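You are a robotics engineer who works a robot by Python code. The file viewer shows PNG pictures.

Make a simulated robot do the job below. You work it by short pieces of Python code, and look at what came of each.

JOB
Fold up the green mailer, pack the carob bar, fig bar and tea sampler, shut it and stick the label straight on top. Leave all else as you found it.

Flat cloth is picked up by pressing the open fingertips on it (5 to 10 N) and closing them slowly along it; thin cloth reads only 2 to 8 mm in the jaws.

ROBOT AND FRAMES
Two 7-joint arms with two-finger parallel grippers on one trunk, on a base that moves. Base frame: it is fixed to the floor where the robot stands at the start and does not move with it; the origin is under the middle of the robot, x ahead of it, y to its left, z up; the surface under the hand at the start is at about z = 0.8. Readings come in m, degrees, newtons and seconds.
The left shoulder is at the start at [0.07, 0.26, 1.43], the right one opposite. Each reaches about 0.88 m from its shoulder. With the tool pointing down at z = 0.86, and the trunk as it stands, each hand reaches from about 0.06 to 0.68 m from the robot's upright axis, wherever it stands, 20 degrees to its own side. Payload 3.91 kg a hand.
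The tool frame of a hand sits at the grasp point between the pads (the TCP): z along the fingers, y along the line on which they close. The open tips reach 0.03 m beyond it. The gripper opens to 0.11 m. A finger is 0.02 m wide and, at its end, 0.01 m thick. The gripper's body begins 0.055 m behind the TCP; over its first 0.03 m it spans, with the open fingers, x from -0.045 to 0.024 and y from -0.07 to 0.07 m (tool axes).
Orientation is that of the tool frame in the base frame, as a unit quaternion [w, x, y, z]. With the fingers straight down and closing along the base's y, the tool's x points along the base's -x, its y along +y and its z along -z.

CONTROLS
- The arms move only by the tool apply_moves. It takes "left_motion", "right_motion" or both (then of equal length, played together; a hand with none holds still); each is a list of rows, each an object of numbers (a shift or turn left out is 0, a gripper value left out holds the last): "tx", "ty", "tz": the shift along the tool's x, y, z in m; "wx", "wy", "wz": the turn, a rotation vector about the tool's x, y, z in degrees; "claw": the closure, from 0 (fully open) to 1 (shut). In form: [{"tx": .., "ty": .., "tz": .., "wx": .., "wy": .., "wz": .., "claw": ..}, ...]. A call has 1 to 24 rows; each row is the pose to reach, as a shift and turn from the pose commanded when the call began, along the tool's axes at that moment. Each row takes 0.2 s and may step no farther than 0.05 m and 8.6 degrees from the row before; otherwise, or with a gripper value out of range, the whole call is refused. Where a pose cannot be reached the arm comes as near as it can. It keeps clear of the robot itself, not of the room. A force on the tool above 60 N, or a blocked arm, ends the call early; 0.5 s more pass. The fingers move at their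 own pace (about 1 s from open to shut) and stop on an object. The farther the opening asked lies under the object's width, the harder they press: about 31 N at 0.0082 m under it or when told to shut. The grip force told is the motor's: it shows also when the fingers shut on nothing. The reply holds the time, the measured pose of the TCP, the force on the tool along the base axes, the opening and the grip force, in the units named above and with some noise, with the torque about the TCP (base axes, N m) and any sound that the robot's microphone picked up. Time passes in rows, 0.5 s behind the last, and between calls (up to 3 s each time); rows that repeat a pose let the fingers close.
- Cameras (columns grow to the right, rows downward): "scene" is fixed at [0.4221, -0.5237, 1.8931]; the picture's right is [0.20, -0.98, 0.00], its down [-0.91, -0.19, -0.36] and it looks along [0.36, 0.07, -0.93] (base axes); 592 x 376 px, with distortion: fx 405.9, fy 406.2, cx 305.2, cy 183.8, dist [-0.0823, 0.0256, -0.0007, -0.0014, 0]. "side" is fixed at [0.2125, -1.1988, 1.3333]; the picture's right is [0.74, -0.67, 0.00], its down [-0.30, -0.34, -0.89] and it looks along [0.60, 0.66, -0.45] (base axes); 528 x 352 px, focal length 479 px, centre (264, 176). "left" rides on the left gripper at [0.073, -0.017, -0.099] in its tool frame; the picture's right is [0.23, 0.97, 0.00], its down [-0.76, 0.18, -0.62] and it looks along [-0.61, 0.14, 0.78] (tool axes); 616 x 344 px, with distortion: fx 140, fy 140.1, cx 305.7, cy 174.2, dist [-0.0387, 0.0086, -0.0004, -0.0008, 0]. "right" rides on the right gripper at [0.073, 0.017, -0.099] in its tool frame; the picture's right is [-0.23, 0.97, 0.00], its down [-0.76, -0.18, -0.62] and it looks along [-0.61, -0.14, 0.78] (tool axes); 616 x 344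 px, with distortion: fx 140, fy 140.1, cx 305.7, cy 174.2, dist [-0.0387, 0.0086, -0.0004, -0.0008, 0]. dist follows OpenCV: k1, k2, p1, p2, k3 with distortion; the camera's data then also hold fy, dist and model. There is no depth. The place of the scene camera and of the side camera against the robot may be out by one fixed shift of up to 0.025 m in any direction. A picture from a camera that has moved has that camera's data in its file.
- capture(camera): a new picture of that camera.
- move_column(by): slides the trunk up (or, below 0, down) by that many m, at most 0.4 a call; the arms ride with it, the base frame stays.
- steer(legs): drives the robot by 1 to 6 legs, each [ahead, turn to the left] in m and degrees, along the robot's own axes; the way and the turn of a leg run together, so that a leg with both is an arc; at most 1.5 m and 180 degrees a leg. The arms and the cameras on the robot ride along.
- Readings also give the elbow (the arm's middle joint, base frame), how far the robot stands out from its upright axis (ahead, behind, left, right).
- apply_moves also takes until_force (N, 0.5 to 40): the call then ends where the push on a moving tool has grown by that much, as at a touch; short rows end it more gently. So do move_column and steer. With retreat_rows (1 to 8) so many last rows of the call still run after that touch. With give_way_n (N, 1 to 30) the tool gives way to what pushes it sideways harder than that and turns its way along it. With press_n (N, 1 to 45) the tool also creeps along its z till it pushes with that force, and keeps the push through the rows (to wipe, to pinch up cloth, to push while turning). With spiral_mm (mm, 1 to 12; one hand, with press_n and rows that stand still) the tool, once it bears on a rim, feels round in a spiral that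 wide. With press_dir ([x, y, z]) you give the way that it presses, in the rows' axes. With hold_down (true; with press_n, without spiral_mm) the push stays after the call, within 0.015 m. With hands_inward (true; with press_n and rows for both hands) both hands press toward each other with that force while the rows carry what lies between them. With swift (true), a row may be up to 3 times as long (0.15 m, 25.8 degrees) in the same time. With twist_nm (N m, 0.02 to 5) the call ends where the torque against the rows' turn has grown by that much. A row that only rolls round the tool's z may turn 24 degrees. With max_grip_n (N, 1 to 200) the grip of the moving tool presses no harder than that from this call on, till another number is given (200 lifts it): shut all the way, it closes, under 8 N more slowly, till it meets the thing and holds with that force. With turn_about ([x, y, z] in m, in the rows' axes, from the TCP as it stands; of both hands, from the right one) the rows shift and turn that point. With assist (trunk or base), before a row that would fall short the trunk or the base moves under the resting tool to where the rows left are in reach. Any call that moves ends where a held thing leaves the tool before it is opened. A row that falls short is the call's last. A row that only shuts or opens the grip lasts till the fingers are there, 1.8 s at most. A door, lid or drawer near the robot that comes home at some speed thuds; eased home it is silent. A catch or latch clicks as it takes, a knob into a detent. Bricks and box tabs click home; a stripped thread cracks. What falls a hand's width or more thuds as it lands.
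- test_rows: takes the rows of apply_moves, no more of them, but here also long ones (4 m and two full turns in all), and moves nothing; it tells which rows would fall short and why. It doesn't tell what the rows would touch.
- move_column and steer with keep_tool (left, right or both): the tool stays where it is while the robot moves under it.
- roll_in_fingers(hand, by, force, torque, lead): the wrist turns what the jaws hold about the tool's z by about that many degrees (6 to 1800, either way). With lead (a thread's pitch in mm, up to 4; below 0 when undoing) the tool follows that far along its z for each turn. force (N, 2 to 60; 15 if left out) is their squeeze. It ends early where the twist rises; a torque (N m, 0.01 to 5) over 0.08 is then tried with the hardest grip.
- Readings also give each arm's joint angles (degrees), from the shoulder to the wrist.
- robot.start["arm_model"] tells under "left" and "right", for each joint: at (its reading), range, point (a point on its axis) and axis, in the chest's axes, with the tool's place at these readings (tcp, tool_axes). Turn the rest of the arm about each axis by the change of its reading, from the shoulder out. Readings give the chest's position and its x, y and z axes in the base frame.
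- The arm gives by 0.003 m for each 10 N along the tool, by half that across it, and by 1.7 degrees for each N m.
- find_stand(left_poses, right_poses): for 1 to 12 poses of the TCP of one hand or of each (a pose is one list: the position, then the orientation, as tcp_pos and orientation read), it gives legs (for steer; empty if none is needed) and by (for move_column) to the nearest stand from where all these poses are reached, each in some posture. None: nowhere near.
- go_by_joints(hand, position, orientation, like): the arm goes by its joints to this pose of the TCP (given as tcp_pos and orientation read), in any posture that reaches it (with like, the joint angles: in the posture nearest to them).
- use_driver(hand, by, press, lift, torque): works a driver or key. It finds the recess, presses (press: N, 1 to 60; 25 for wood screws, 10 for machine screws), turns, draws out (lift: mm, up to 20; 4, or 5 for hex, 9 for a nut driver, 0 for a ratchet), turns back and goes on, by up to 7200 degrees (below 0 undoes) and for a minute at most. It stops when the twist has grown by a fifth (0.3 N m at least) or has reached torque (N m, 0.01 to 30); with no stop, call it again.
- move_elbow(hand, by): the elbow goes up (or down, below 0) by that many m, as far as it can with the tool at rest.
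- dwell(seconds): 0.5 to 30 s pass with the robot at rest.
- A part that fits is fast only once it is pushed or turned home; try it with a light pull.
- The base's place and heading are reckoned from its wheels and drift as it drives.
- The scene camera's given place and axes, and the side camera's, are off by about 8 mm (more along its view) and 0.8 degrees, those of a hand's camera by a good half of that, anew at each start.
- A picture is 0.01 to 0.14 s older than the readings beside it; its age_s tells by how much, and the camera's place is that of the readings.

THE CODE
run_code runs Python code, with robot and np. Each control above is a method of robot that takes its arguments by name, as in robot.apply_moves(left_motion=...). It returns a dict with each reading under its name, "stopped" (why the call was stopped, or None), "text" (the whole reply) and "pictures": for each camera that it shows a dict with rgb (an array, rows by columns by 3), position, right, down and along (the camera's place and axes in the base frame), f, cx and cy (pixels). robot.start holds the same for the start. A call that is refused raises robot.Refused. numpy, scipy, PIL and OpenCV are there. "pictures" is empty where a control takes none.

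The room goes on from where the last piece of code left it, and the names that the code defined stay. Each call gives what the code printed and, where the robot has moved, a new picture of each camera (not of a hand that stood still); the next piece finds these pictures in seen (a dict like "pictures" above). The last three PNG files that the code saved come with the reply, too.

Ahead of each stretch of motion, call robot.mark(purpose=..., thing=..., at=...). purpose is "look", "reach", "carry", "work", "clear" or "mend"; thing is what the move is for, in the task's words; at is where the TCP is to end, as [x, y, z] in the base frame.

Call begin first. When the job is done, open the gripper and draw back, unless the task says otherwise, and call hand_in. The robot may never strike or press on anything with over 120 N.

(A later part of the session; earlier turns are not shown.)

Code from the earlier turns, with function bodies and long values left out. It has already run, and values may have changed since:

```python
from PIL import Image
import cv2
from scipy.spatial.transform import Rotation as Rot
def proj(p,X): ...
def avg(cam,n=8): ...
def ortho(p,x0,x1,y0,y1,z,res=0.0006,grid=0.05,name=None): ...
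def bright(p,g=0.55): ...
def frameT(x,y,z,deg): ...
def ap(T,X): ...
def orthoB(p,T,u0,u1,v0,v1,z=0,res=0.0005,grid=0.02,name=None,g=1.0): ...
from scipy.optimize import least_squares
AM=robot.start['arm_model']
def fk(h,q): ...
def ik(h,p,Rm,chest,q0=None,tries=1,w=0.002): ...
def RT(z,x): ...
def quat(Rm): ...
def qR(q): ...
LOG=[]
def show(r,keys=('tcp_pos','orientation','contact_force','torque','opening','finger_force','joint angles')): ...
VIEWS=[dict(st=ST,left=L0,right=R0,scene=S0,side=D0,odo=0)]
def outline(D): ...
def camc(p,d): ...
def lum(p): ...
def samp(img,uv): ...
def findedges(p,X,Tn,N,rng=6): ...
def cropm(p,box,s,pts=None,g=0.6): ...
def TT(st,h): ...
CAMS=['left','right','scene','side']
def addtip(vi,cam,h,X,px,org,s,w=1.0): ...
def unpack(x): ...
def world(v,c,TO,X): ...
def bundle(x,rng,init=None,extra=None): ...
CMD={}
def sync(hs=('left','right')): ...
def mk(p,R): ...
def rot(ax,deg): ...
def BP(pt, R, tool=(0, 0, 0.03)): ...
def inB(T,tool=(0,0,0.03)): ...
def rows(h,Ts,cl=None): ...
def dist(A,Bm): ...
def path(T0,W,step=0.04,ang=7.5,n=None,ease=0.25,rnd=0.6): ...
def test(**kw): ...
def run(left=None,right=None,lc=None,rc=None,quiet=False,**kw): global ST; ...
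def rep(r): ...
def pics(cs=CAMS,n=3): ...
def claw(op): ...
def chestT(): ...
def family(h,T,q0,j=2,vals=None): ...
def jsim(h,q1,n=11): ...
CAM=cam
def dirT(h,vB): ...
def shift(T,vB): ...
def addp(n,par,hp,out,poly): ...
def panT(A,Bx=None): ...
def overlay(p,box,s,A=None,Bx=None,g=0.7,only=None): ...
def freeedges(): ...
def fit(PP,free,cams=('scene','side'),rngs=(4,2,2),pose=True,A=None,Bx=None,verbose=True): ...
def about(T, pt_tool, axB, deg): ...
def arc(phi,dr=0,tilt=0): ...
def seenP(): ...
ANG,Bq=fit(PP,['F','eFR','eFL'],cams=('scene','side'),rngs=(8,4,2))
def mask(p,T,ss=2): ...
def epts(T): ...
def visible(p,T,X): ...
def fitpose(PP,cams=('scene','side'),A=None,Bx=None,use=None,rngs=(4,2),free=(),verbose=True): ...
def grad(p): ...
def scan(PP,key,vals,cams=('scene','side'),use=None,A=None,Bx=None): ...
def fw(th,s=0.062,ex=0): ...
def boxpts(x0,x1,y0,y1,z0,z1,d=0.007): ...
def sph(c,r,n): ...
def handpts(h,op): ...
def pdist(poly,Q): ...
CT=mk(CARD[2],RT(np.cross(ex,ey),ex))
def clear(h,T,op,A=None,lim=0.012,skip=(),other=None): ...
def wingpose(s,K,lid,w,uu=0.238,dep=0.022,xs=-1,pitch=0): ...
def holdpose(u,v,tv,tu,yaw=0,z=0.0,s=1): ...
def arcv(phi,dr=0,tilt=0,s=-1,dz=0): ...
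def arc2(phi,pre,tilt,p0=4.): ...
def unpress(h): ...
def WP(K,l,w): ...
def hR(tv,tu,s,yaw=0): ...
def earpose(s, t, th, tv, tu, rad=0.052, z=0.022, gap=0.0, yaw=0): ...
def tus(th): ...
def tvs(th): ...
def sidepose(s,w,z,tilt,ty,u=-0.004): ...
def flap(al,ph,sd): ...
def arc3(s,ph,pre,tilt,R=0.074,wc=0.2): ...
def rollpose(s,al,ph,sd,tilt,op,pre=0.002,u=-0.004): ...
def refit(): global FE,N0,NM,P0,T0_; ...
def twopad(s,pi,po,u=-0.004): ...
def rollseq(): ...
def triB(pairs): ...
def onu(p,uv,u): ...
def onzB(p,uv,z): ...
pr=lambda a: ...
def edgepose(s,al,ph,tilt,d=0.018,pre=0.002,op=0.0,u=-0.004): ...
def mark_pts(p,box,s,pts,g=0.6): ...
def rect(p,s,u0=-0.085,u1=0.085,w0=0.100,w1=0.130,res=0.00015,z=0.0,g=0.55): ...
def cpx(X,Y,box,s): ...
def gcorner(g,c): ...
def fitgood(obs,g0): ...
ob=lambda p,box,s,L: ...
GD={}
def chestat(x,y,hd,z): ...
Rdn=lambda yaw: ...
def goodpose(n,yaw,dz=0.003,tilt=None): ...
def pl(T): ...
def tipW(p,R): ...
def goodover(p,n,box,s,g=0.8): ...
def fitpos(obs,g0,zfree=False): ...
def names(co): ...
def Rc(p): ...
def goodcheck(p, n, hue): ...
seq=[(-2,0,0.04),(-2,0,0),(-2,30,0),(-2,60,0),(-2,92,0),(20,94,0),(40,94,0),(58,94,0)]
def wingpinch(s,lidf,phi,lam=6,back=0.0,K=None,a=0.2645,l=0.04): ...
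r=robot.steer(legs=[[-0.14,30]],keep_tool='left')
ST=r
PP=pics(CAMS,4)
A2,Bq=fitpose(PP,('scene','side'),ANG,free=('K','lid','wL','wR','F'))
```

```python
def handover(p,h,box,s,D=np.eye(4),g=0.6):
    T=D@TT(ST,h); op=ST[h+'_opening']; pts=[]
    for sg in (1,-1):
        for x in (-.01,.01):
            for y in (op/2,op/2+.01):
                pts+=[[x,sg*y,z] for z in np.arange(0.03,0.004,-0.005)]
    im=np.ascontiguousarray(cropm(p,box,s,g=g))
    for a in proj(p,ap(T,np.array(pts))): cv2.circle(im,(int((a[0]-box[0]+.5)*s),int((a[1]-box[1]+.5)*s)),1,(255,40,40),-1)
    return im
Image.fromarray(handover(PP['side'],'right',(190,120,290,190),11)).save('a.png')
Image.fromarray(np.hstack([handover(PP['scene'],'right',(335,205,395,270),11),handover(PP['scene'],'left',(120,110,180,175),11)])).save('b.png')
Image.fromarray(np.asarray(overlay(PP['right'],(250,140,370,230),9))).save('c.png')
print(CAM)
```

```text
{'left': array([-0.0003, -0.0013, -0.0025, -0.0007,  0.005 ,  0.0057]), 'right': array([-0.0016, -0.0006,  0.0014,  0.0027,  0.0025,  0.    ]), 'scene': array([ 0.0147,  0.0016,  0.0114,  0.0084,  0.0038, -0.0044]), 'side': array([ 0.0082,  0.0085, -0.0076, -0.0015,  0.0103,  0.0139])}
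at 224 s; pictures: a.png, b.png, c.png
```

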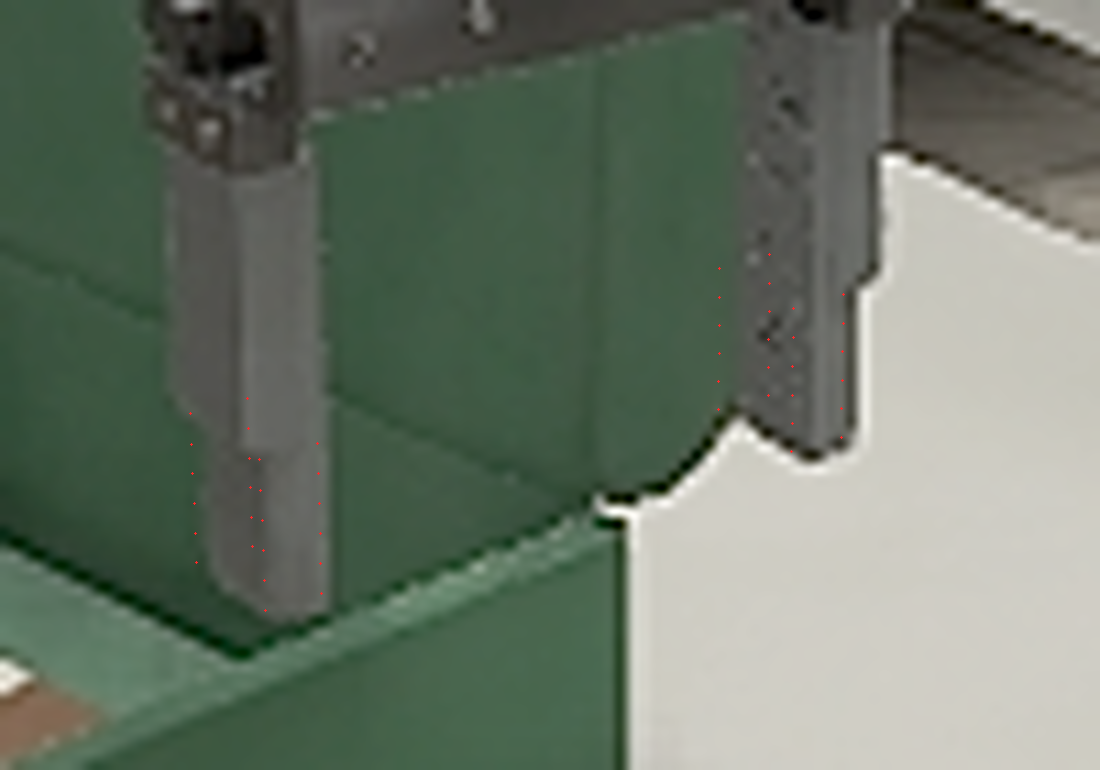

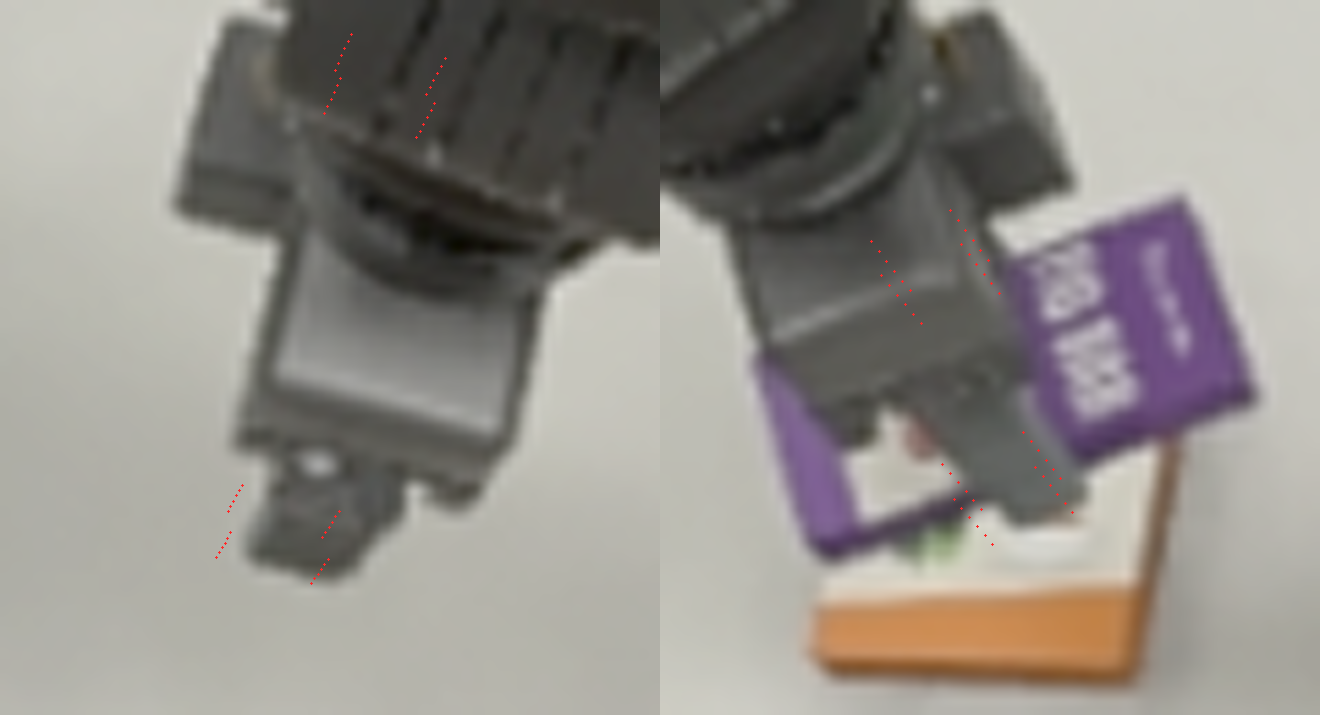

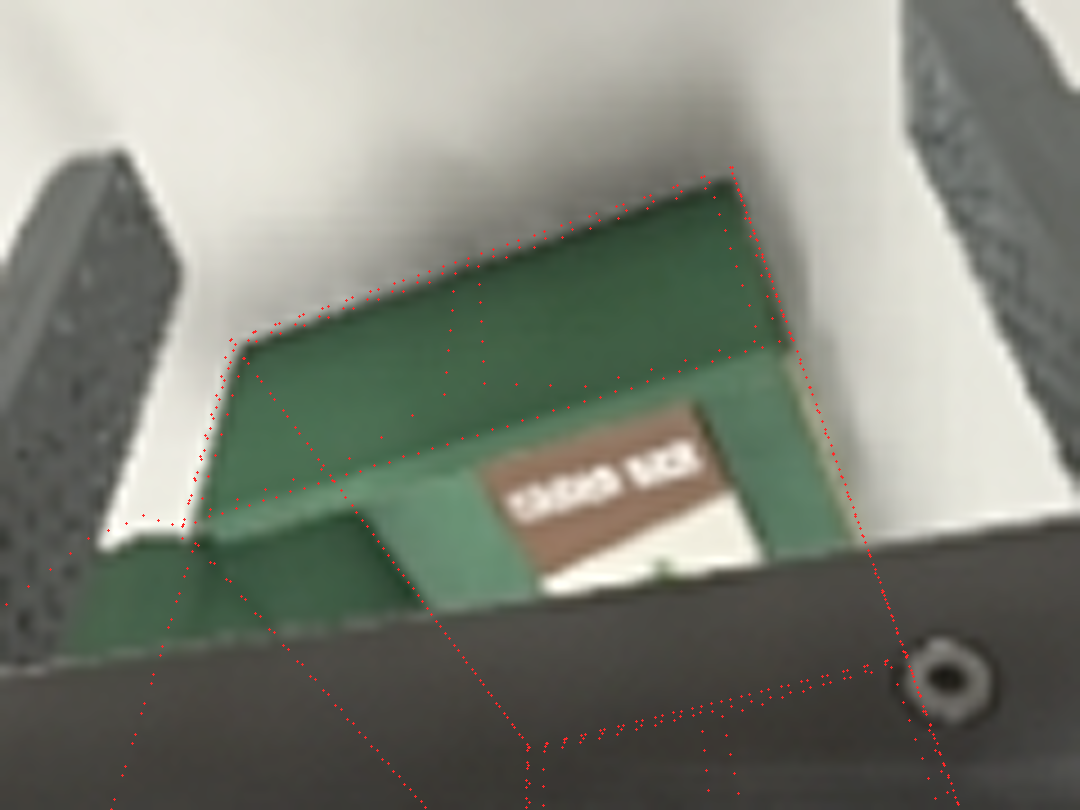

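```python
dD=np.array([0.002,0.0055,0])
for c in ('scene','side'): CAM[c][:3]+=Rc(PP[c])@dD
B=Bq.copy(); B[:3,3]+=dD; CT=CT.copy(); CT[:3,3]+=dD; GD['tea'][:2]+=dD[:2]+[0,0.002]
ANG.update(K=87.7,lid=-1.7,wL=0,wR=12.5,F=87.5)
PP=pics(CAMS,4)
# where the carob bar lies in the box
im=orthoB(PP['scene'],B,-0.1,0.1,-0.14,0.14,0.0104,0.0004,0.02,'a.png')
Rf=hR(0,0,1,-90)
Tpl=BP([-0.005,0.004,0.0104+0.0035],Rf)
W=[BP([0.0,0.27,0.125],hR(0,0,1,-80)),BP([-0.014,0.14,0.115],Rf),BP([-0.01,0.025,0.108],Rf),BP([-0.006,0.004,0.07],Rf),Tpl]
P=path(CMD['left'],W,step=0.045,ease=0.35)
for T in P: print((inB(T)*1000).round(0),clear('left',T,0.055,other=('right',CMD['right'],0.088),lim=0.015))
t=test(left=P)
```

```text
[112. 315. 124.] []
[ 85. 304. 124.] []
[ 44. 288. 125.] []
[  9. 267. 124.] []
[ -4. 229. 122.] []
[ -9. 186. 119.] []
[-13. 142. 115.] []
[-13.  98. 112.] []
[-11.  54. 110.] []
[-8. 19. 93.] []
[-6.  5. 54.] []
[-5.  4. 24.] []
[-5.  4. 14.] [('f+', 'floor', 14), ('f-', 'floor', 14)]
every row is in reach
at 224 s; pictures: scene, side, a.png
```

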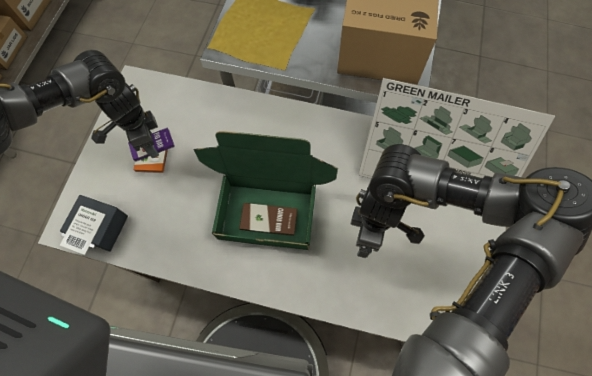

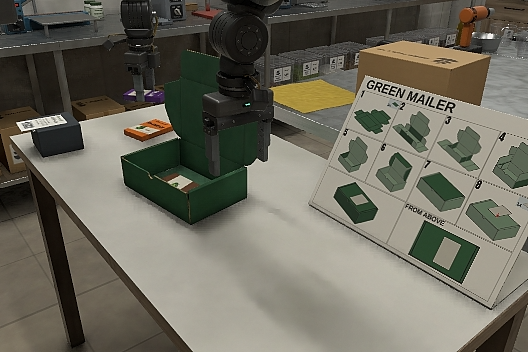

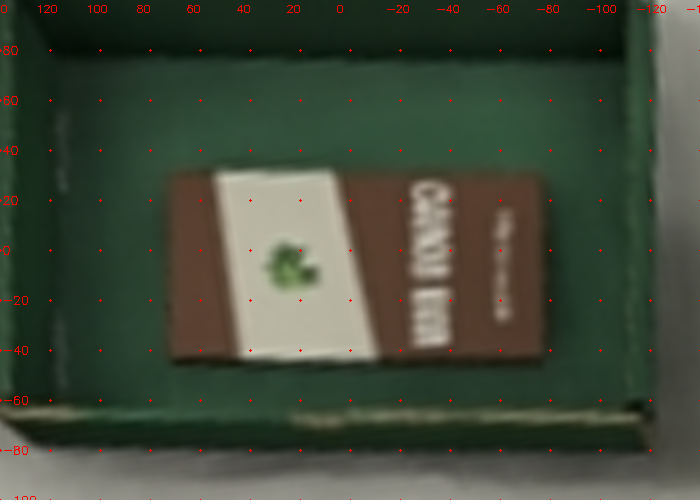

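```python
robot.mark(purpose='carry',thing='fig bar',at=[float(x) for x in Tpl[:3,3]])
r=run(left=P)
# next: out of the box and over to the tea sampler, turning on the way
Tt=goodpose('tea',-180,0.003); Tth=goodpose('tea',-180,0.04)
W=[BP([-0.008,0.006,0.065],Rf),BP([-0.014,0.035,0.112],hR(0,0,1,-92)),BP([-0.018,0.16,0.122],hR(0,0,1,-108)),BP([0.01,0.275,0.11],hR(0,0,1,-138)),Tth]
PT_=path(CMD['left'],W,step=0.047,ang=8.2)
oT=list(np.interp(np.arange(len(PT_)),[0,5,len(PT_)-3],[0.07,0.07,0.106]))
for T,o in zip(PT_,oT): print((inB(T)*1000).round(0),clear('left',T,o,other=('right',CMD['right'],0.088),lim=0.015))
t=test(left=PT_+[Tt])
```

```text
t 227.4 stopped: None ["left joints allow a turn about the tool's z of: [260.0, -170.0]"]
  left tipB [-3.5  4.2 16.1] F_B [-0.2  0.1  2.1] Tq [0.05, 0.08, -0.01] op 0.0546 g 15.0 err [1.4 0.3 2.2] 0.2 q [  62   -8 -110   57  -61  -14   68]
  right tipB [ -66.5 -253.   170.4] F_B [ 0.1 -0.4 -0.5] Tq [0.0, -0.03, 0.0] op 0.0887 g 0.1 err [-0.1 -0.2  0. ] 0.3 q [  81   41 -110  117  -69  -17   82]
[-6.  4. 26.] []
[-8.  9. 59.] []
[-12.  28.  96.] []
[-15.  63. 114.] []
[-16. 107. 118.] []
[-17. 149. 121.] []
[-12. 184. 120.] []
[ -5. 213. 116.] []
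[  2. 243. 113.] []
[ 13. 271. 108.] []
[ 38. 293.  97.] []
[ 68. 313.  82.] []
[ 98. 333.  68.] []
[128. 352.  53.] []
[151. 368.  42.] []
[159. 373.  38.] []
every row is in reach
at 227 s; pictures: scene, left, side
```

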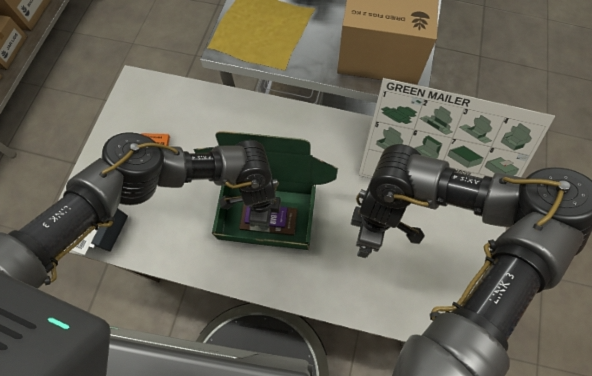

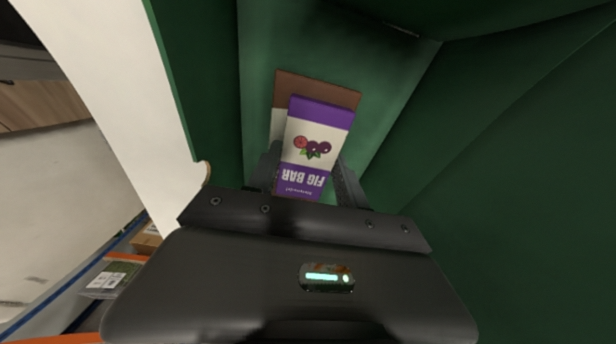

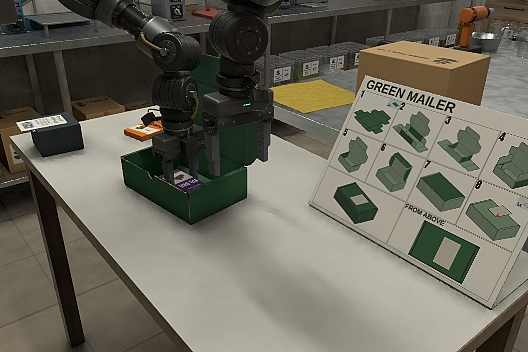

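```python
robot.mark(purpose='clear',thing='fig bar',at=[float(x) for x in W[1][:3,3]])
r=run(left=[CMD['left']],lc=claw(0.07),quiet=True); print(r['left_opening'])
robot.mark(purpose='reach',thing='tea sampler',at=[float(x) for x in Tt[:3,3]])
r=run(left=PT_,lc=[claw(o) for o in oT])
PP=pics(['left'],3); ex=goodcheck(PP['left'],'tea',12)
Image.fromarray(goodover(PP['left'],'tea',(200,50,420,220),5,g=0.9)).save('a.png')
```

```text
0.0693
t 232.0 stopped: None ["left joints allow a turn about the tool's z of: [130.0, -280.0]"]
  left tipB [160.  372.1  37.8] F_B [ 0.4  1.3 -1.4] Tq [0.02, 0.03, -0.01] op 0.1066 g 0.1 err [ 0.9 -0.7 -0.5] 0.4 q [  70   19 -128   37  -46   20  -52]
  right tipB [ -66.4 -252.7  170.1] F_B [-0.2 -0.9  0. ] Tq [0.0, -0.01, -0.01] op 0.0887 g 0.0 err [ 0.1 -0.  -0.3] 0.2 q [  81   41 -110  117  -69  -18   81]
tea edge offsets mm [-4.8 -2.2 -4.4 -3.6] 6660
at 232 s; pictures: scene, left, side, a.png
```

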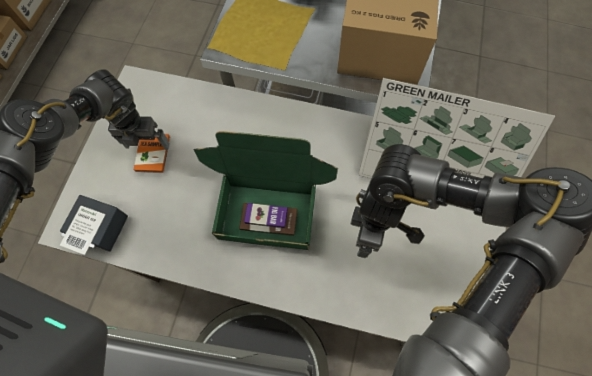

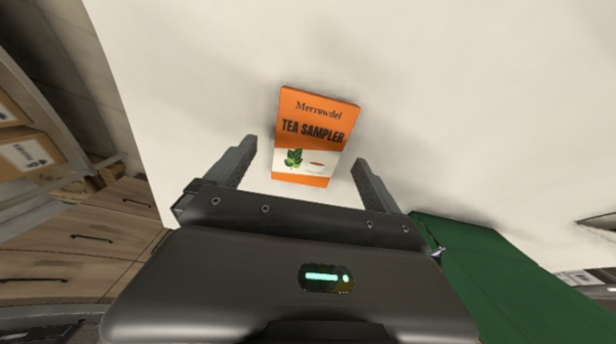

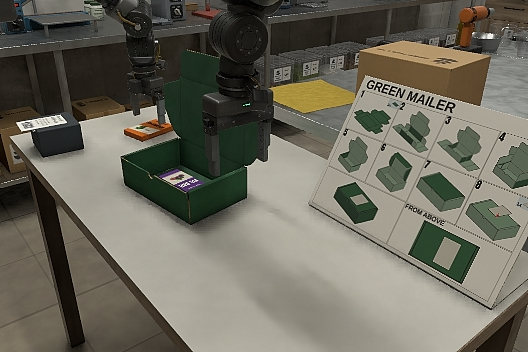

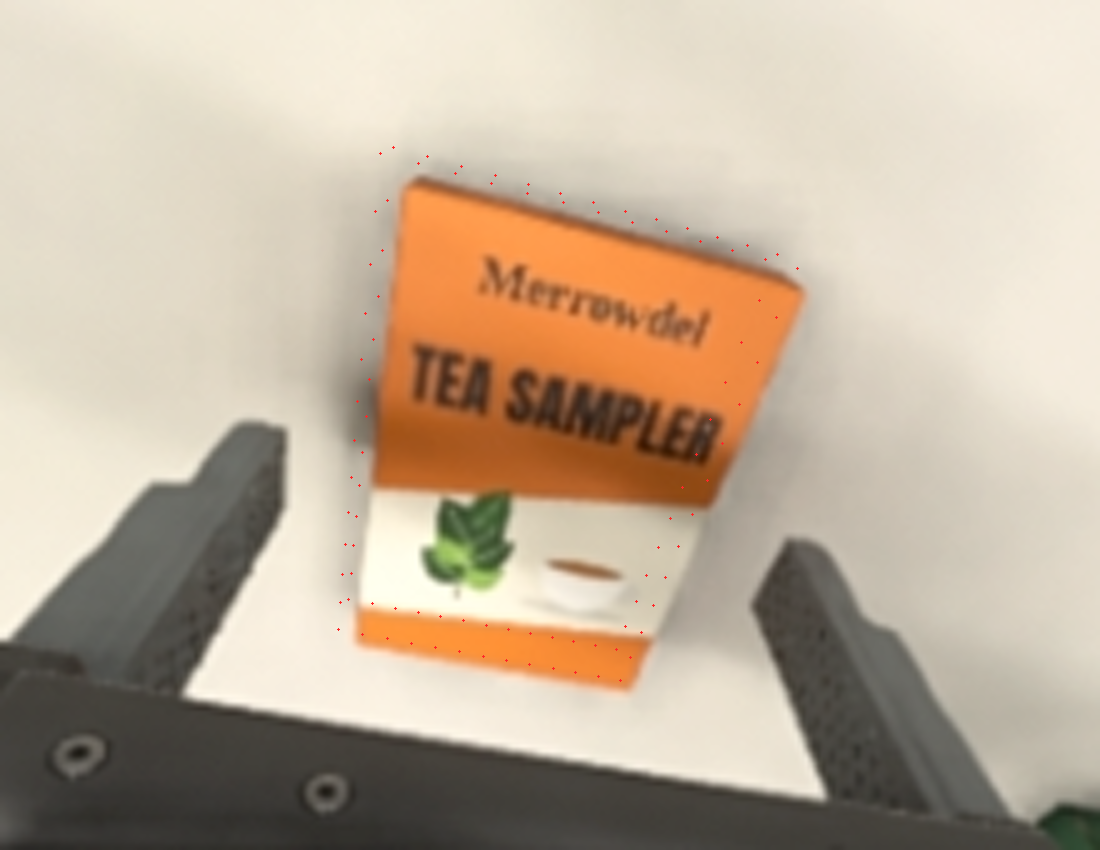

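```python
g=GD['tea']; g[:2]+=(rot([0,0,1],g[2])@[-0.0035,-0.004,0])[:2]
Tt=goodpose('tea',-180,0.003)
P=path(CMD['left'],[goodpose('tea',-180,0.02),Tt],step=0.03)
r=run(left=P+[P[-1]],lc=[claw(0.106)]*len(P)+[claw(0.07)],max_grip_n=15)
print(ap(TT(r,'left'),(0,0,.03)))
Rt=hR(0,0,1,-270)
Tpl=BP([-0.004,0.002,0.0104+0.0127+0.004],Rt)
W=[goodpose('tea',-184,0.035),BP([0.04,0.32,0.095],hR(0,0,1,-215)),BP([-0.03,0.21,0.118],hR(0,0,1,-255)),BP([-0.018,0.11,0.118],Rt),BP([-0.009,0.02,0.11],Rt),BP([-0.005,0.002,0.075],Rt),Tpl]
PL=path(CMD['left'],W,step=0.047,ang=8.2,ease=0.3)
TRw=BP([-0.01,-0.27,0.245],hR(0,0,-1,213))
PR=path(CMD['right'],[BP([-0.045,-0.27,0.215],hR(0,0,-1,146)),TRw],n=len(PL))
for a,b in zip(PL,PR): print((inB(a)*1000).round(0),clear('left',a,0.086,other=('right',b,0.06),lim=0.015),clear('right',b,0.06,lim=0.02))
t=test(left=PL,right=PR)
```

```text
t 234.5 stopped: None ["left joints allow a turn about the tool's z of: [130.0, -230.0]"]
  left tipB [157.  369.2   1. ] F_B [1.1 0.1 1.7] Tq [-0.04, 0.0, 0.03] op 0.0828 g 14.6 err [ 1.2  0.6 -0.3] 0.3 q [  64   13 -134   23  -41   28  -50]
  right tipB [ -66.3 -252.7  170.4] F_B [-0.  -0.5  0.4] Tq [-0.01, -0.01, 0.0] op 0.0887 g 0.0 err [ 0.2 -0.   0. ] 0.2 q [  81   41 -110  117  -69  -17   82]
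[0.8397 0.0184 0.8025]
[156. 369.  10.] [('f+', 'table', 12), ('f-', 'table', 12)] []
[150. 366.  28.] [] []
[131. 358.  46.] [] []
[105. 347.  60.] [] []
[ 78. 336.  75.] [] []
[ 52. 325.  88.] [] []
[ 33. 308.  97.] [] []
[ 18. 286. 102.] [] []
[  5. 264. 107.] [] []
[ -9. 243. 111.] [] []
[-23. 220. 116.] [] []
[-27. 187. 118.] [] []
[-22. 142. 118.] [] []
[-17.  97. 117.] [] []
[-12.  52. 113.] [] []
[-8. 16. 96.] [] []
[-5.  3. 60.] [] []
[-4.  2. 36.] [] []
[-4.  2. 27.] [] []
every row is in reach
at 235 s; pictures: scene, left, side
```

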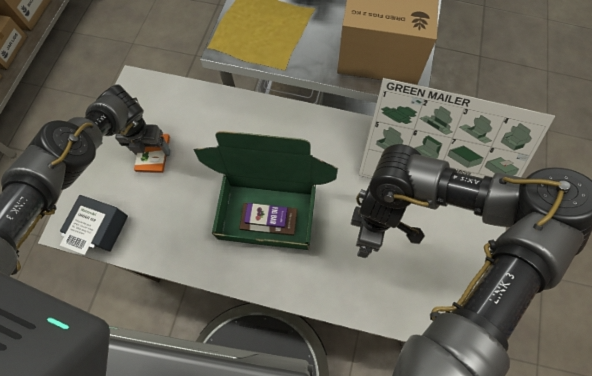

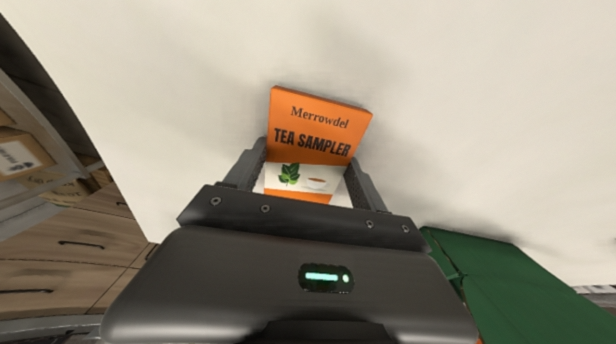

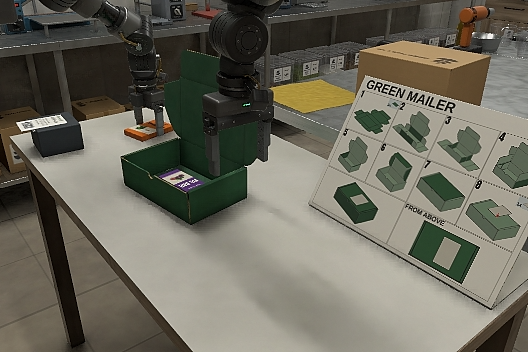

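```python
robot.mark(purpose='carry',thing='tea sampler',at=[float(x) for x in Tpl[:3,3]])
r=run(left=PL,right=PR,rc=[claw(o) for o in np.linspace(0.088,0.04,len(PL))])
```

```text
t 239.7 stopped: None ["left joints allow a turn about the tool's z of: [80.0, -350.0]", "right joints allow a turn about the tool's z of: [230.0, -120.0]"]
  left tipB [-3.7  1.2 31.8] F_B [-0.1  2.7 14.5] Tq [0.07, 0.12, 0.01] op 0.0828 g 14.4 err [ 0.2 -0.8  4.7] 0.3 q [  68  -10 -121   61  -57   -7 -103]
  right tipB [ -11.8 -271.   245.5] F_B [-0.2 -0.9 -0.6] Tq [-0.01, 0.0, 0.0] op 0.0396 g 0.1 err [-1.9 -1.1  0.5] 0.2 q [  95   40 -114  113  -69   -4  -55]
at 240 s; pictures: scene, right, left, side
```

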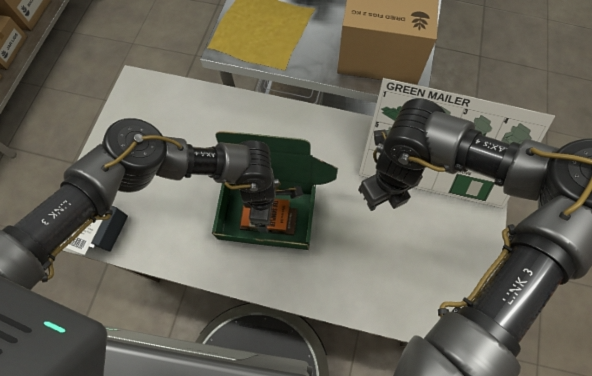

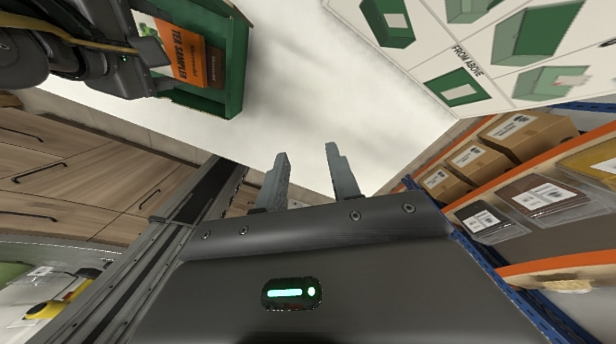

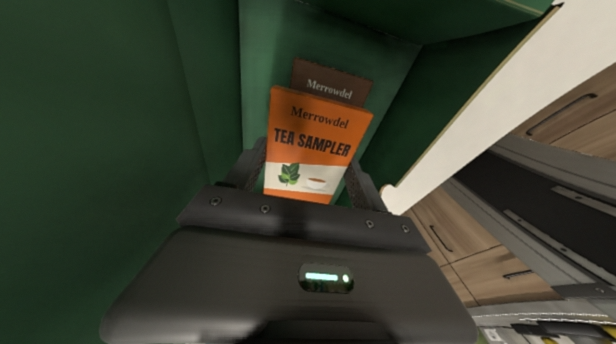

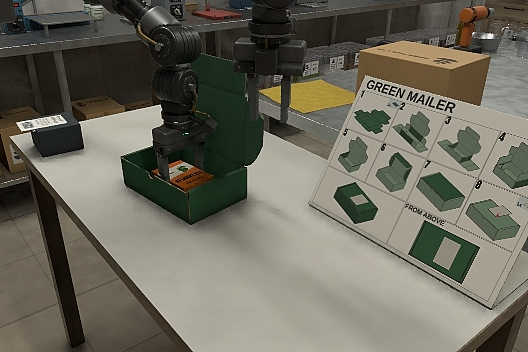

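```python
def wp(s,lf,ph,back=0.0,lam=6,**k):
    K=np.interp(lf,[-1.7,12],[87.7,90]); return wingpinch(s,lf,ph,lam=lam,back=back,K=K,**k)
for lam in (0,6,14):
    print('lam',lam)
    sq=[(-1.7,None,0.045),(-1.7,None,0),(-1.7,30,0),(0,55,0),(3,75,0),(10,92,0),(22,94,0),(34,94,0),(45,94,0),(55,94,0)]
    TL=[BP([-0.015,0.01,0.12],Rt),BP([-0.01,0.15,0.22],Rt)]+[wp(1,lf,0 if ph is None else ph,bk,lam)[0] for lf,ph,bk in sq]
    TR=[CMD['right']]*2+[wp(-1,lf,12.5 if ph is None else ph,bk,lam)[0] for lf,ph,bk in sq]
    t=test(left=TL,right=TR)
for lf,ph,bk in sq:
    a,A=wp(1,lf,ph or 0,bk); b,A_=wp(-1,lf,ph or 12.5,bk); A['wR']=A_['wR']
    print(lf,ph,(inB(a)*1000).round(0),clear('left',a,0.004,A,skip=('wL',),other=('right',b,0.004),lim=0.02),clear('right',b,0.004,A,skip=('wR',),lim=0.02))
```

```text
lam 0
left hand would fall short: row 11, 12 (row 11: joint 3, 5 at its end (1 is at the shoulder); short by 0.009 m and 4.0 degrees; another posture of the arm reaches the last pose; with assist the robot looks for a place from which the rows are in reach)
right hand would fall short: row 11, 12 (row 11: joint 3, 5 at its end (1 is at the shoulder); short by 0.006 m and 2.0 degrees; another posture of the arm reaches the last pose; with assist the robot looks for a place from which the rows are in reach)
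lam 6
left hand would fall short: row 11, 12 (row 11: joint 3, 5 at its end (1 is at the shoulder); short by 0.024 m and 10.0 degrees; another posture of the arm reaches the last pose; with assist the robot looks for a place from which the rows are in reach)
right hand would fall short: row 11, 12 (row 11: joint 3, 5 at its end (1 is at the shoulder); short by 0.021 m and 9.0 degrees; another posture of the arm reaches the last pose; with assist the robot looks for a place from which the rows are in reach)
lam 14
left hand would fall short: row 10, 11, 12 (row 10: joint 3, 5 at its end (1 is at the shoulder); short by 0.013 m and 5.0 degrees; another posture of the arm reaches the last pose; with assist the robot looks for a place from which the rows are in reach)
right hand would fall short: row 10, 11, 12 (row 10: joint 3, 5 at its end (1 is at the shoulder); short by 0.012 m and 5.0 degrees; another posture of the arm reaches the last pose; with assist the robot looks for a place from which the rows are in reach)
-1.7 None [ 94. 157. 229.] [] []
-1.7 None [ 91. 153. 184.] [] []
-1.7 30 [ 71. 148. 186.] [] []
0 55 [ 54. 136. 186.] [] []
3 75 [ 40. 124. 184.] [] []
10 92 [ 22. 112. 177.] [] []
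22 94 [  1. 111. 162.] [] []
34 94 [-16. 111. 144.] [] []
45 94 [-27. 111. 124.] [] []
55 94 [-34. 111. 105.] [('f-', 'iL', 20)] [('f+', 'iR', 20)]
at 240 s; pictures: scene, side
```

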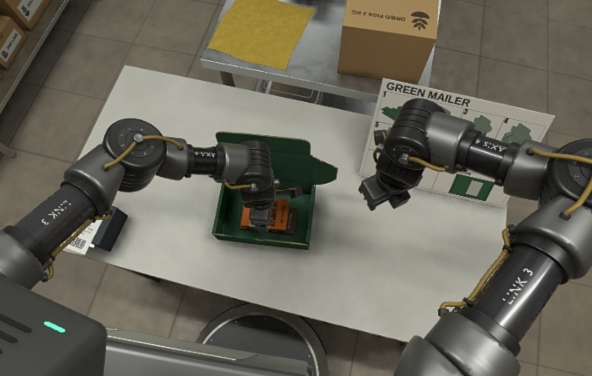

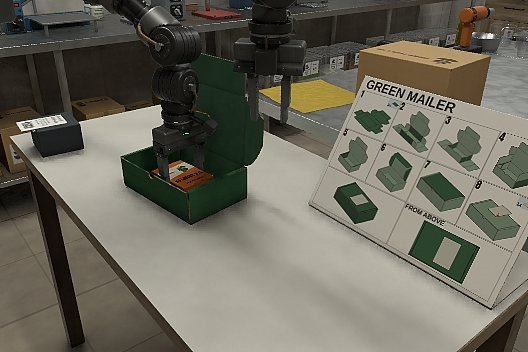

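```python
PP=pics(CAMS,6)
print(type(VIEWS),[list(v.keys()) for v in VIEWS])
Image.fromarray(np.asarray(cropm(PP['side'],(8,100,100,168),12,g=0.7))).save('a.png')
v=camc(VIEWS[0]['scene'],CAM['scene'])
Image.fromarray(np.asarray(cropm(v,(50,185,140,265),12,g=0.7))).save('b.png')
Image.fromarray(np.asarray(cropm(PP['right'],(330,0,600,125),5,g=1.0))).rotate(180).save('c.png')
```

```text
<class 'list'> [['st', 'left', 'right', 'scene', 'side', 'odo'], ['st', 'left', 'right', 'scene', 'side', 'odo'], ['st', 'left', 'right', 'odo'], ['st', 'left', 'odo'], ['st', 'left', 'right', 'odo']]
at 240 s; pictures: a.png, b.png, c.png
```

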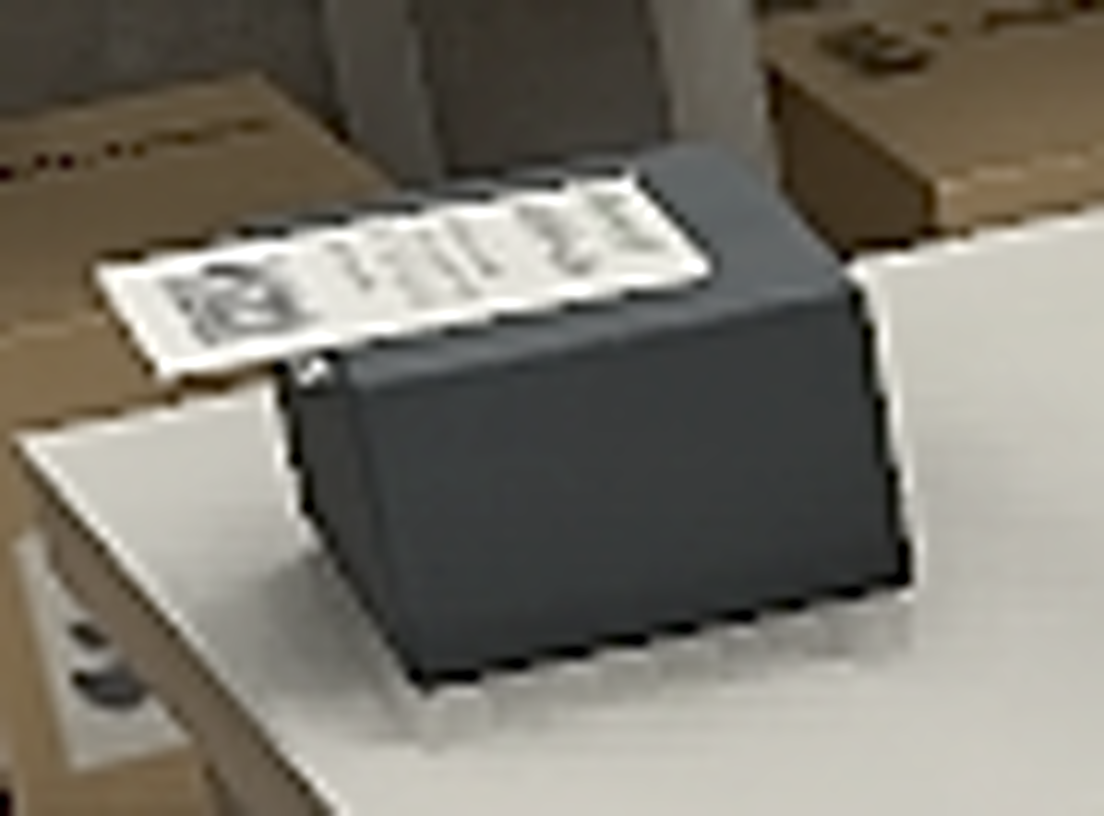

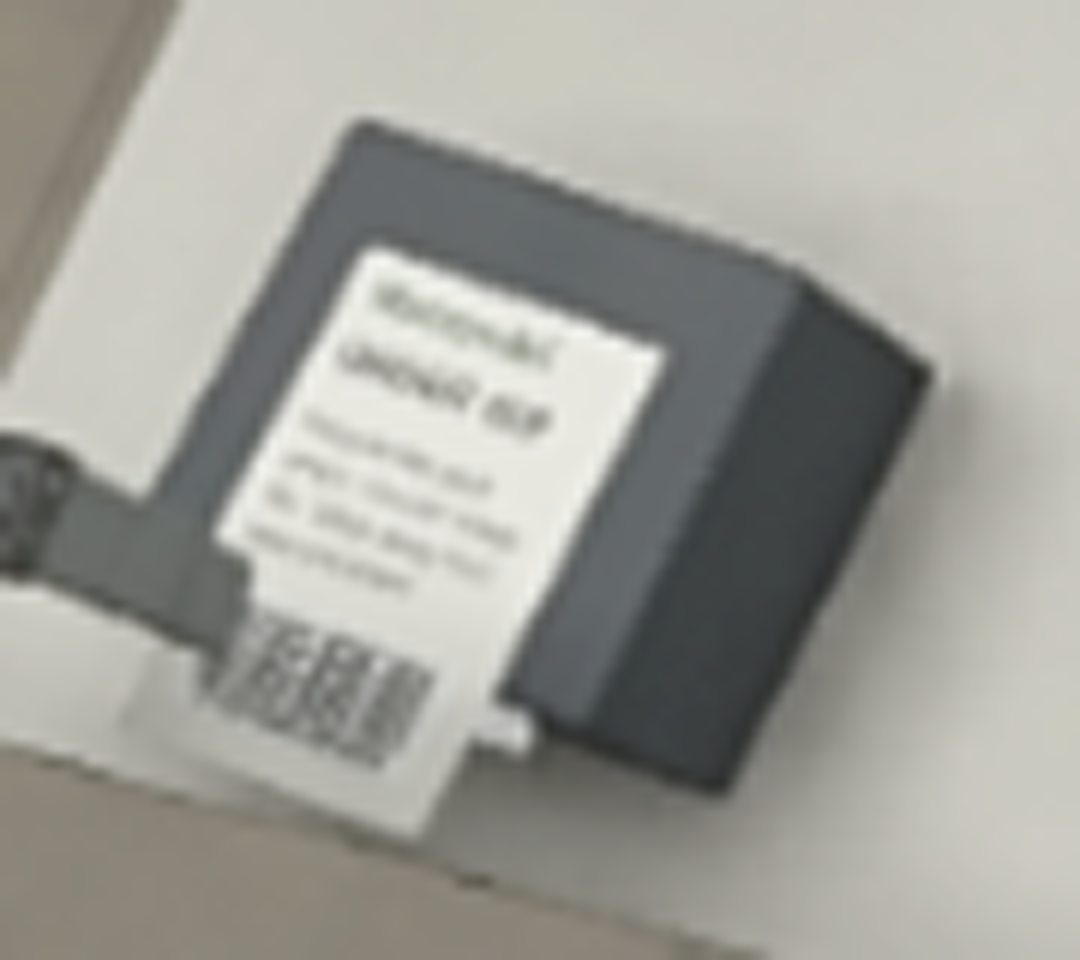

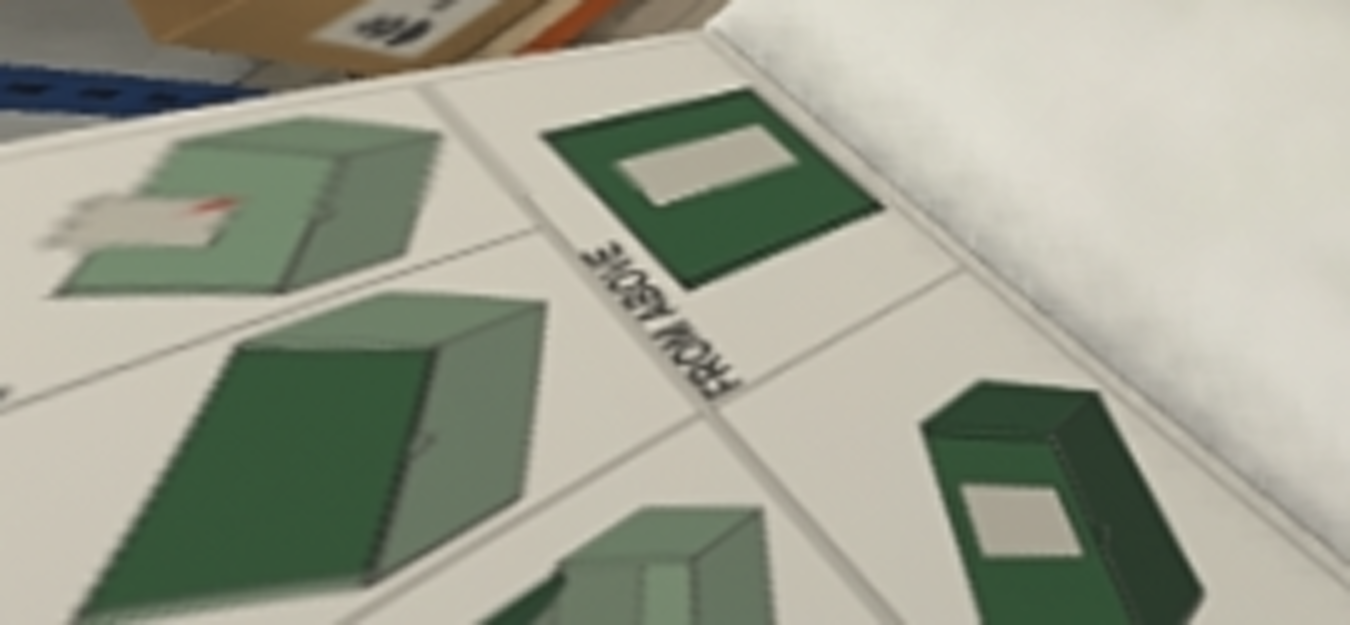

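```python
ol=ob(PP['side'],(8,100),12,[(93,268,(-1,1)),(165,380,(-1,-1)),(712,270,(1,-1)),(632,175,(1,1))])+ob(v,(50,185),12,[(368,246,(1,1)),(668,350,(1,-1)),(420,836,(-1,-1)),(118,728,(-1,1))])
lc_=lambda g,c: np.array(g[:3])+rot([0,0,1],g[3])@[c[0]*g[4]/2,c[1]*g[5]/2,0]
s=least_squares(lambda g:np.concatenate([proj(p,lc_(g,c)[None])[0]-np.array(uv) for p,uv,c in ol]),[.56,.09,.875,0,.11,.075],x_scale=[.01,.01,.01,1,.01,.01]); LB=s.x; print(LB.round(4),np.sqrt(np.mean(s.fun**2)))
def labpinch(back=0.0,depth=0.018,side=1,pitch=0,g=None):
    g=LB if g is None else g; R=rot([0,0,1],g[3])@rot([0,1,0],pitch)@RT([1,0,0],[0,side,0])
    return mk(np.array(g[:3])+rot([0,0,1],g[3])@[-g[4]/2+depth,0,0]-R@[0,0,.03+back],R)
def emu(h,Ts,ch,q,nm=''):
    worst=99;E=0;out=[]
    for T in Ts:
        q,e,m=ik(h,T[:3,3],T[:3,:3],ch,q,w=0.05); worst=min(worst,m);E=max(E,e)
    print('  ',nm,h,'min margin',round(worst),'max err',round(E,1),q.round(0)); return q
def dense(Ts): return [Ts[0]]+path(Ts[0],Ts[1:],step=0.05,ang=10,ease=0.01,rnd=0.01)
for x0,z in ((0.252,1.41),(0.19,1.41),(0.14,1.41),(0.19,1.33)):
    ch=chestat(x0,-0.372,2.9,z); print(x0,z)
    for h,s_,q in (('left',1,[84,18,-99,80,-75,3,-116]),('right',-1,[86,23,-104,80,-72,6,-124])):
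        q=emu(h,dense([wp(s_,lf,ph or 0,bk,0)[0] for lf,ph,bk in sq[:6]]),ch,q,'wings')
        q=emu(h,dense([wp(s_,lf,ph or 0,bk,0)[0] for lf,ph,bk in sq[5:]]),ch,q,'lower')
    for side in (1,-1):
        for nm,T in (('pinch',labpinch(side=side)),('pre',labpinch(0.05,side=side)),('place',BP([-0.04,-0.02,0.088],rot([0,1,0],7)@RT([1,0,0],[0,side,0])))):
            q,e,m=ik('left',T[:3,3],T[:3,:3],ch,[20,20,-30,100,-30,-40,-80*side],tries=5); print('    ',side,nm,q.round(0),round(e,1),round(m))
```

```text
[ 0.5677  0.0947  0.8741 -6.6881  0.1145  0.0766] 0.22065344742306972
0.252 1.41
   wings left min margin 1 max err 0.0 [ 73.  15. -95. 100. -83. -27.  -1.]
   lower left min margin 1 max err 36.4 [  70.  -12. -146.  104.  -83.  -70.   61.]
   wings right min margin 4 max err 0.0 [ 74.  20. -95. 101. -80. -26. -10.]
   lower right min margin 1 max err 0.4 [  50.   16. -111.  107.  -80. -101.   13.]
     1 pinch [-33.  33. -16.  73.  34.  48. -45.] 0.0 33
     1 pre [-36.  34. -23.  68.  49.  51. -35.] 0.0 30
     1 place [ -7. -16. -54.  61.  61.  16. -80.] 0.0 7
     -1 pinch [-33.  33. -17.  72.  35.  48. 135.] 0.0 33
     -1 pre [-37.  32. -16.  70.  40.  53. 139.] 0.0 29
     -1 place [ -1. -14. -70.  55.  73.   5. 110.] 0.0 9
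0.19 1.41
   wings left min margin 3 max err 0.1 [ 73.  13. -90.  84. -81. -25. -16.]
   lower left min margin 1 max err 0.1 [  55.    8. -112.   96.  -79.  -92.   16.]
   wings right min margin 6 max err 0.1 [ 75.  18. -93.  86. -77. -23. -24.]
   lower right min margin 5 max err 0.2 [  72.    8. -142.  105.  -34.  -84.   -2.]
     1 pinch [-25.  35. -22.  71.  35.  42. -44.] 0.0 41
     1 pre [-33.  31. -11.  73.  25.  48. -50.] 0.0 33
     1 place [  8. -16. -71.  45.  72.  -1. -63.] 0.0 7
     -1 pinch [-28.  29.  -6.  74.  13.  45. 122.] 0.0 38
     -1 pre [-31.  34. -19.  71.  37.  47. 137.] 0.0 35
     -1 place [  3. -17. -58.  50.  63.  10. 108.] 0.0 6
0.14 1.41
   wings left min margin 2 max err 0.4 [  80.    9. -103.   72.  -70.  -14.  -22.]
   lower left min margin 14 max err 0.0 [  67.    5. -128.   93.  -50.  -79.    2.]
   wings right min margin 1 max err 51.1 [ 76. -13. -90.   3. -81.  -6. -75.]
   lower right min margin 1 max err 133.5 [  76.    8. -146.   99.  -15.  -76.  -17.]
     1 pinch [-18.  35. -25.  69.  34.  38. -43.] 0.0 48
     1 pre [-25.  35. -20.  71.  34.  43. -44.] 0.0 41
     1 place [ 14. -20. -68.  33.  68.  -1. -57.] 0.0 3
     -1 pinch [-22.  25.   5.  72.  -6.  42. 111.] 0.0 44
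     -1 pre [-27.  22.  14.  73. -16.  45. 104.] 0.0 39
     -1 place [ 19. -19. -88.  27.  72. -19. 136.] 0.0 4
0.19 1.33
   wings left min margin 1 max err 0.1 [ 85.  13. -94.  93. -83. -15.  -7.]
   lower left min margin 1 max err 20.6 [  86.  -18. -146.  112.  -83.  -57.   68.]
   wings right min margin 1 max err 0.1 [ 84.  19. -93.  94. -83. -15. -16.]
   lower right min margin 1 max err 15.0 [  84.   -7. -146.  115.  -83.  -71.   60.]
     1 pinch [-37.  40. -11.  93.  27.  31. -50.] 0.0 29
     1 pre [-43.  26.  14.  95.  -2.  38. -63.] 0.0 23
     1 place [  8. -10. -74.  73.  75. -10. -83.] 0.0 9
     -1 pinch [-36.  42. -15.  93.  32.  30. 132.] 0.0 30
     -1 pre [-31.   8.  47.  91. -53.  31.  94.] 0.0 31
     -1 place [  1. -12. -63.  76.  66.  -2.  91.] 0.0 11
at 240 s; pictures: none, as the robot has not moved
```

```python
def tuckpinch(th,v=0.05,lean=0,back=0.0,s_tip=0.045,lidf=None,K=None):
    A=dict(ANG); A['tuck']=th
    if lidf is not None: A['lid']=lidf
    if K is not None: A['K']=K
    Tw=panT(A)['tuck']; la=np.radians(lean)
    R=RT([-np.cos(la),-np.sin(la),0],[np.sin(la),-np.cos(la),0])
    return Tw@mk(np.array([0.3075+s_tip,v,-0.001])-R@[0,0,.03+back],R),A
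def swivel(h,T,ch):
    lo,hi=np.array(AM[h]['range']).T; pc=(T[:3,3]-ch[:3,3])@ch[:3,:3]; Rl=ch[:3,:3].T@T[:3,:3]; out=[]
    q=np.array([70,20,-130,90,-40,-40,0.])
    for j3 in range(-140,41,20):
        def f(x):
            qq=np.r_[x[:2],j3,x[2:]]; a,b,_=fk(h,qq)
            return np.r_[(a-pc)*1000,np.degrees(Rot.from_matrix(b.T@Rl).as_rotvec())*3]
        best=None
        for x0_ in (np.delete(q,2),[30,10,90,0,0,-90]):
            s=least_squares(f,x0_,max_nfev=40); e=np.linalg.norm(s.fun); qq=np.r_[s.x[:2],j3,s.x[2:]]; qq[6]=(qq[6]+180)%360-180
            m=np.min(np.minimum(qq-lo,hi-qq))
            if e<1 and (best is None or m>best[0]): best=(m,qq)
            if best is not None and best[0]>0: break
        if best is None: out.append('  . ')
        else: q=best[1]; out.append('%3d%d'%(max(best[0],-99),1+np.argmin(np.minimum(q-lo,hi-q))))
    return ' '.join(out)
import time; t0=time.time()
ch=chestT(); print(' '*14,' '.join('%4d'%j for j in range(-140,41,20)))
for nm,T in [('tuck %d %d'%(th,ln),tuckpinch(th,lean=ln)[0]) for th,ln in ((0,0),(0,25),(40,25),(80,25))]+[('wing %d %d'%(lf,ph),wp(1,lf,ph,0,24,l=0.05)[0]) for lf,ph in ((-1.7,0),(0,50),(8,92),(25,94),(40,94),(50,94))]:
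    print('%-14s'%nm,swivel('left',T,ch))
print(time.time()-t0)
```

```text
-140 -120 -100  -80  -60  -40  -20    0   20   40
tuck 0 0         73  195   15 -125 -235 -335 -435 -475 -365 -275
tuck 0 25        73  273  265  105  -35 -175 -315 -485 -835 -465
tuck 40 25       73  264  264  255  125  -35 -235 -595 -995 -312
tuck 80 25       73 -145 -355  314  304  294  172   02 -152 -262
wing -1 0        73  273  285  145   15 -105 -235 -375 -595 -455
wing 0 50        73  273  275  145   05 -155 -365 -735 -995 -995
wing 8 92        73   45  126  156  166  166  136 -125 -355 -505
wing 25 94       73  166  166  136  -25 -275 -475 -232 -372 -452
wing 40 94       56   36  -16 -135 -325 -505   32 -122 -262 -352
wing 50 94      -16  -66 -156 -286  -17  -57   57  -62 -182 -272
2.0307376384735107
at 240 s; pictures: none, as the robot has not moved
```

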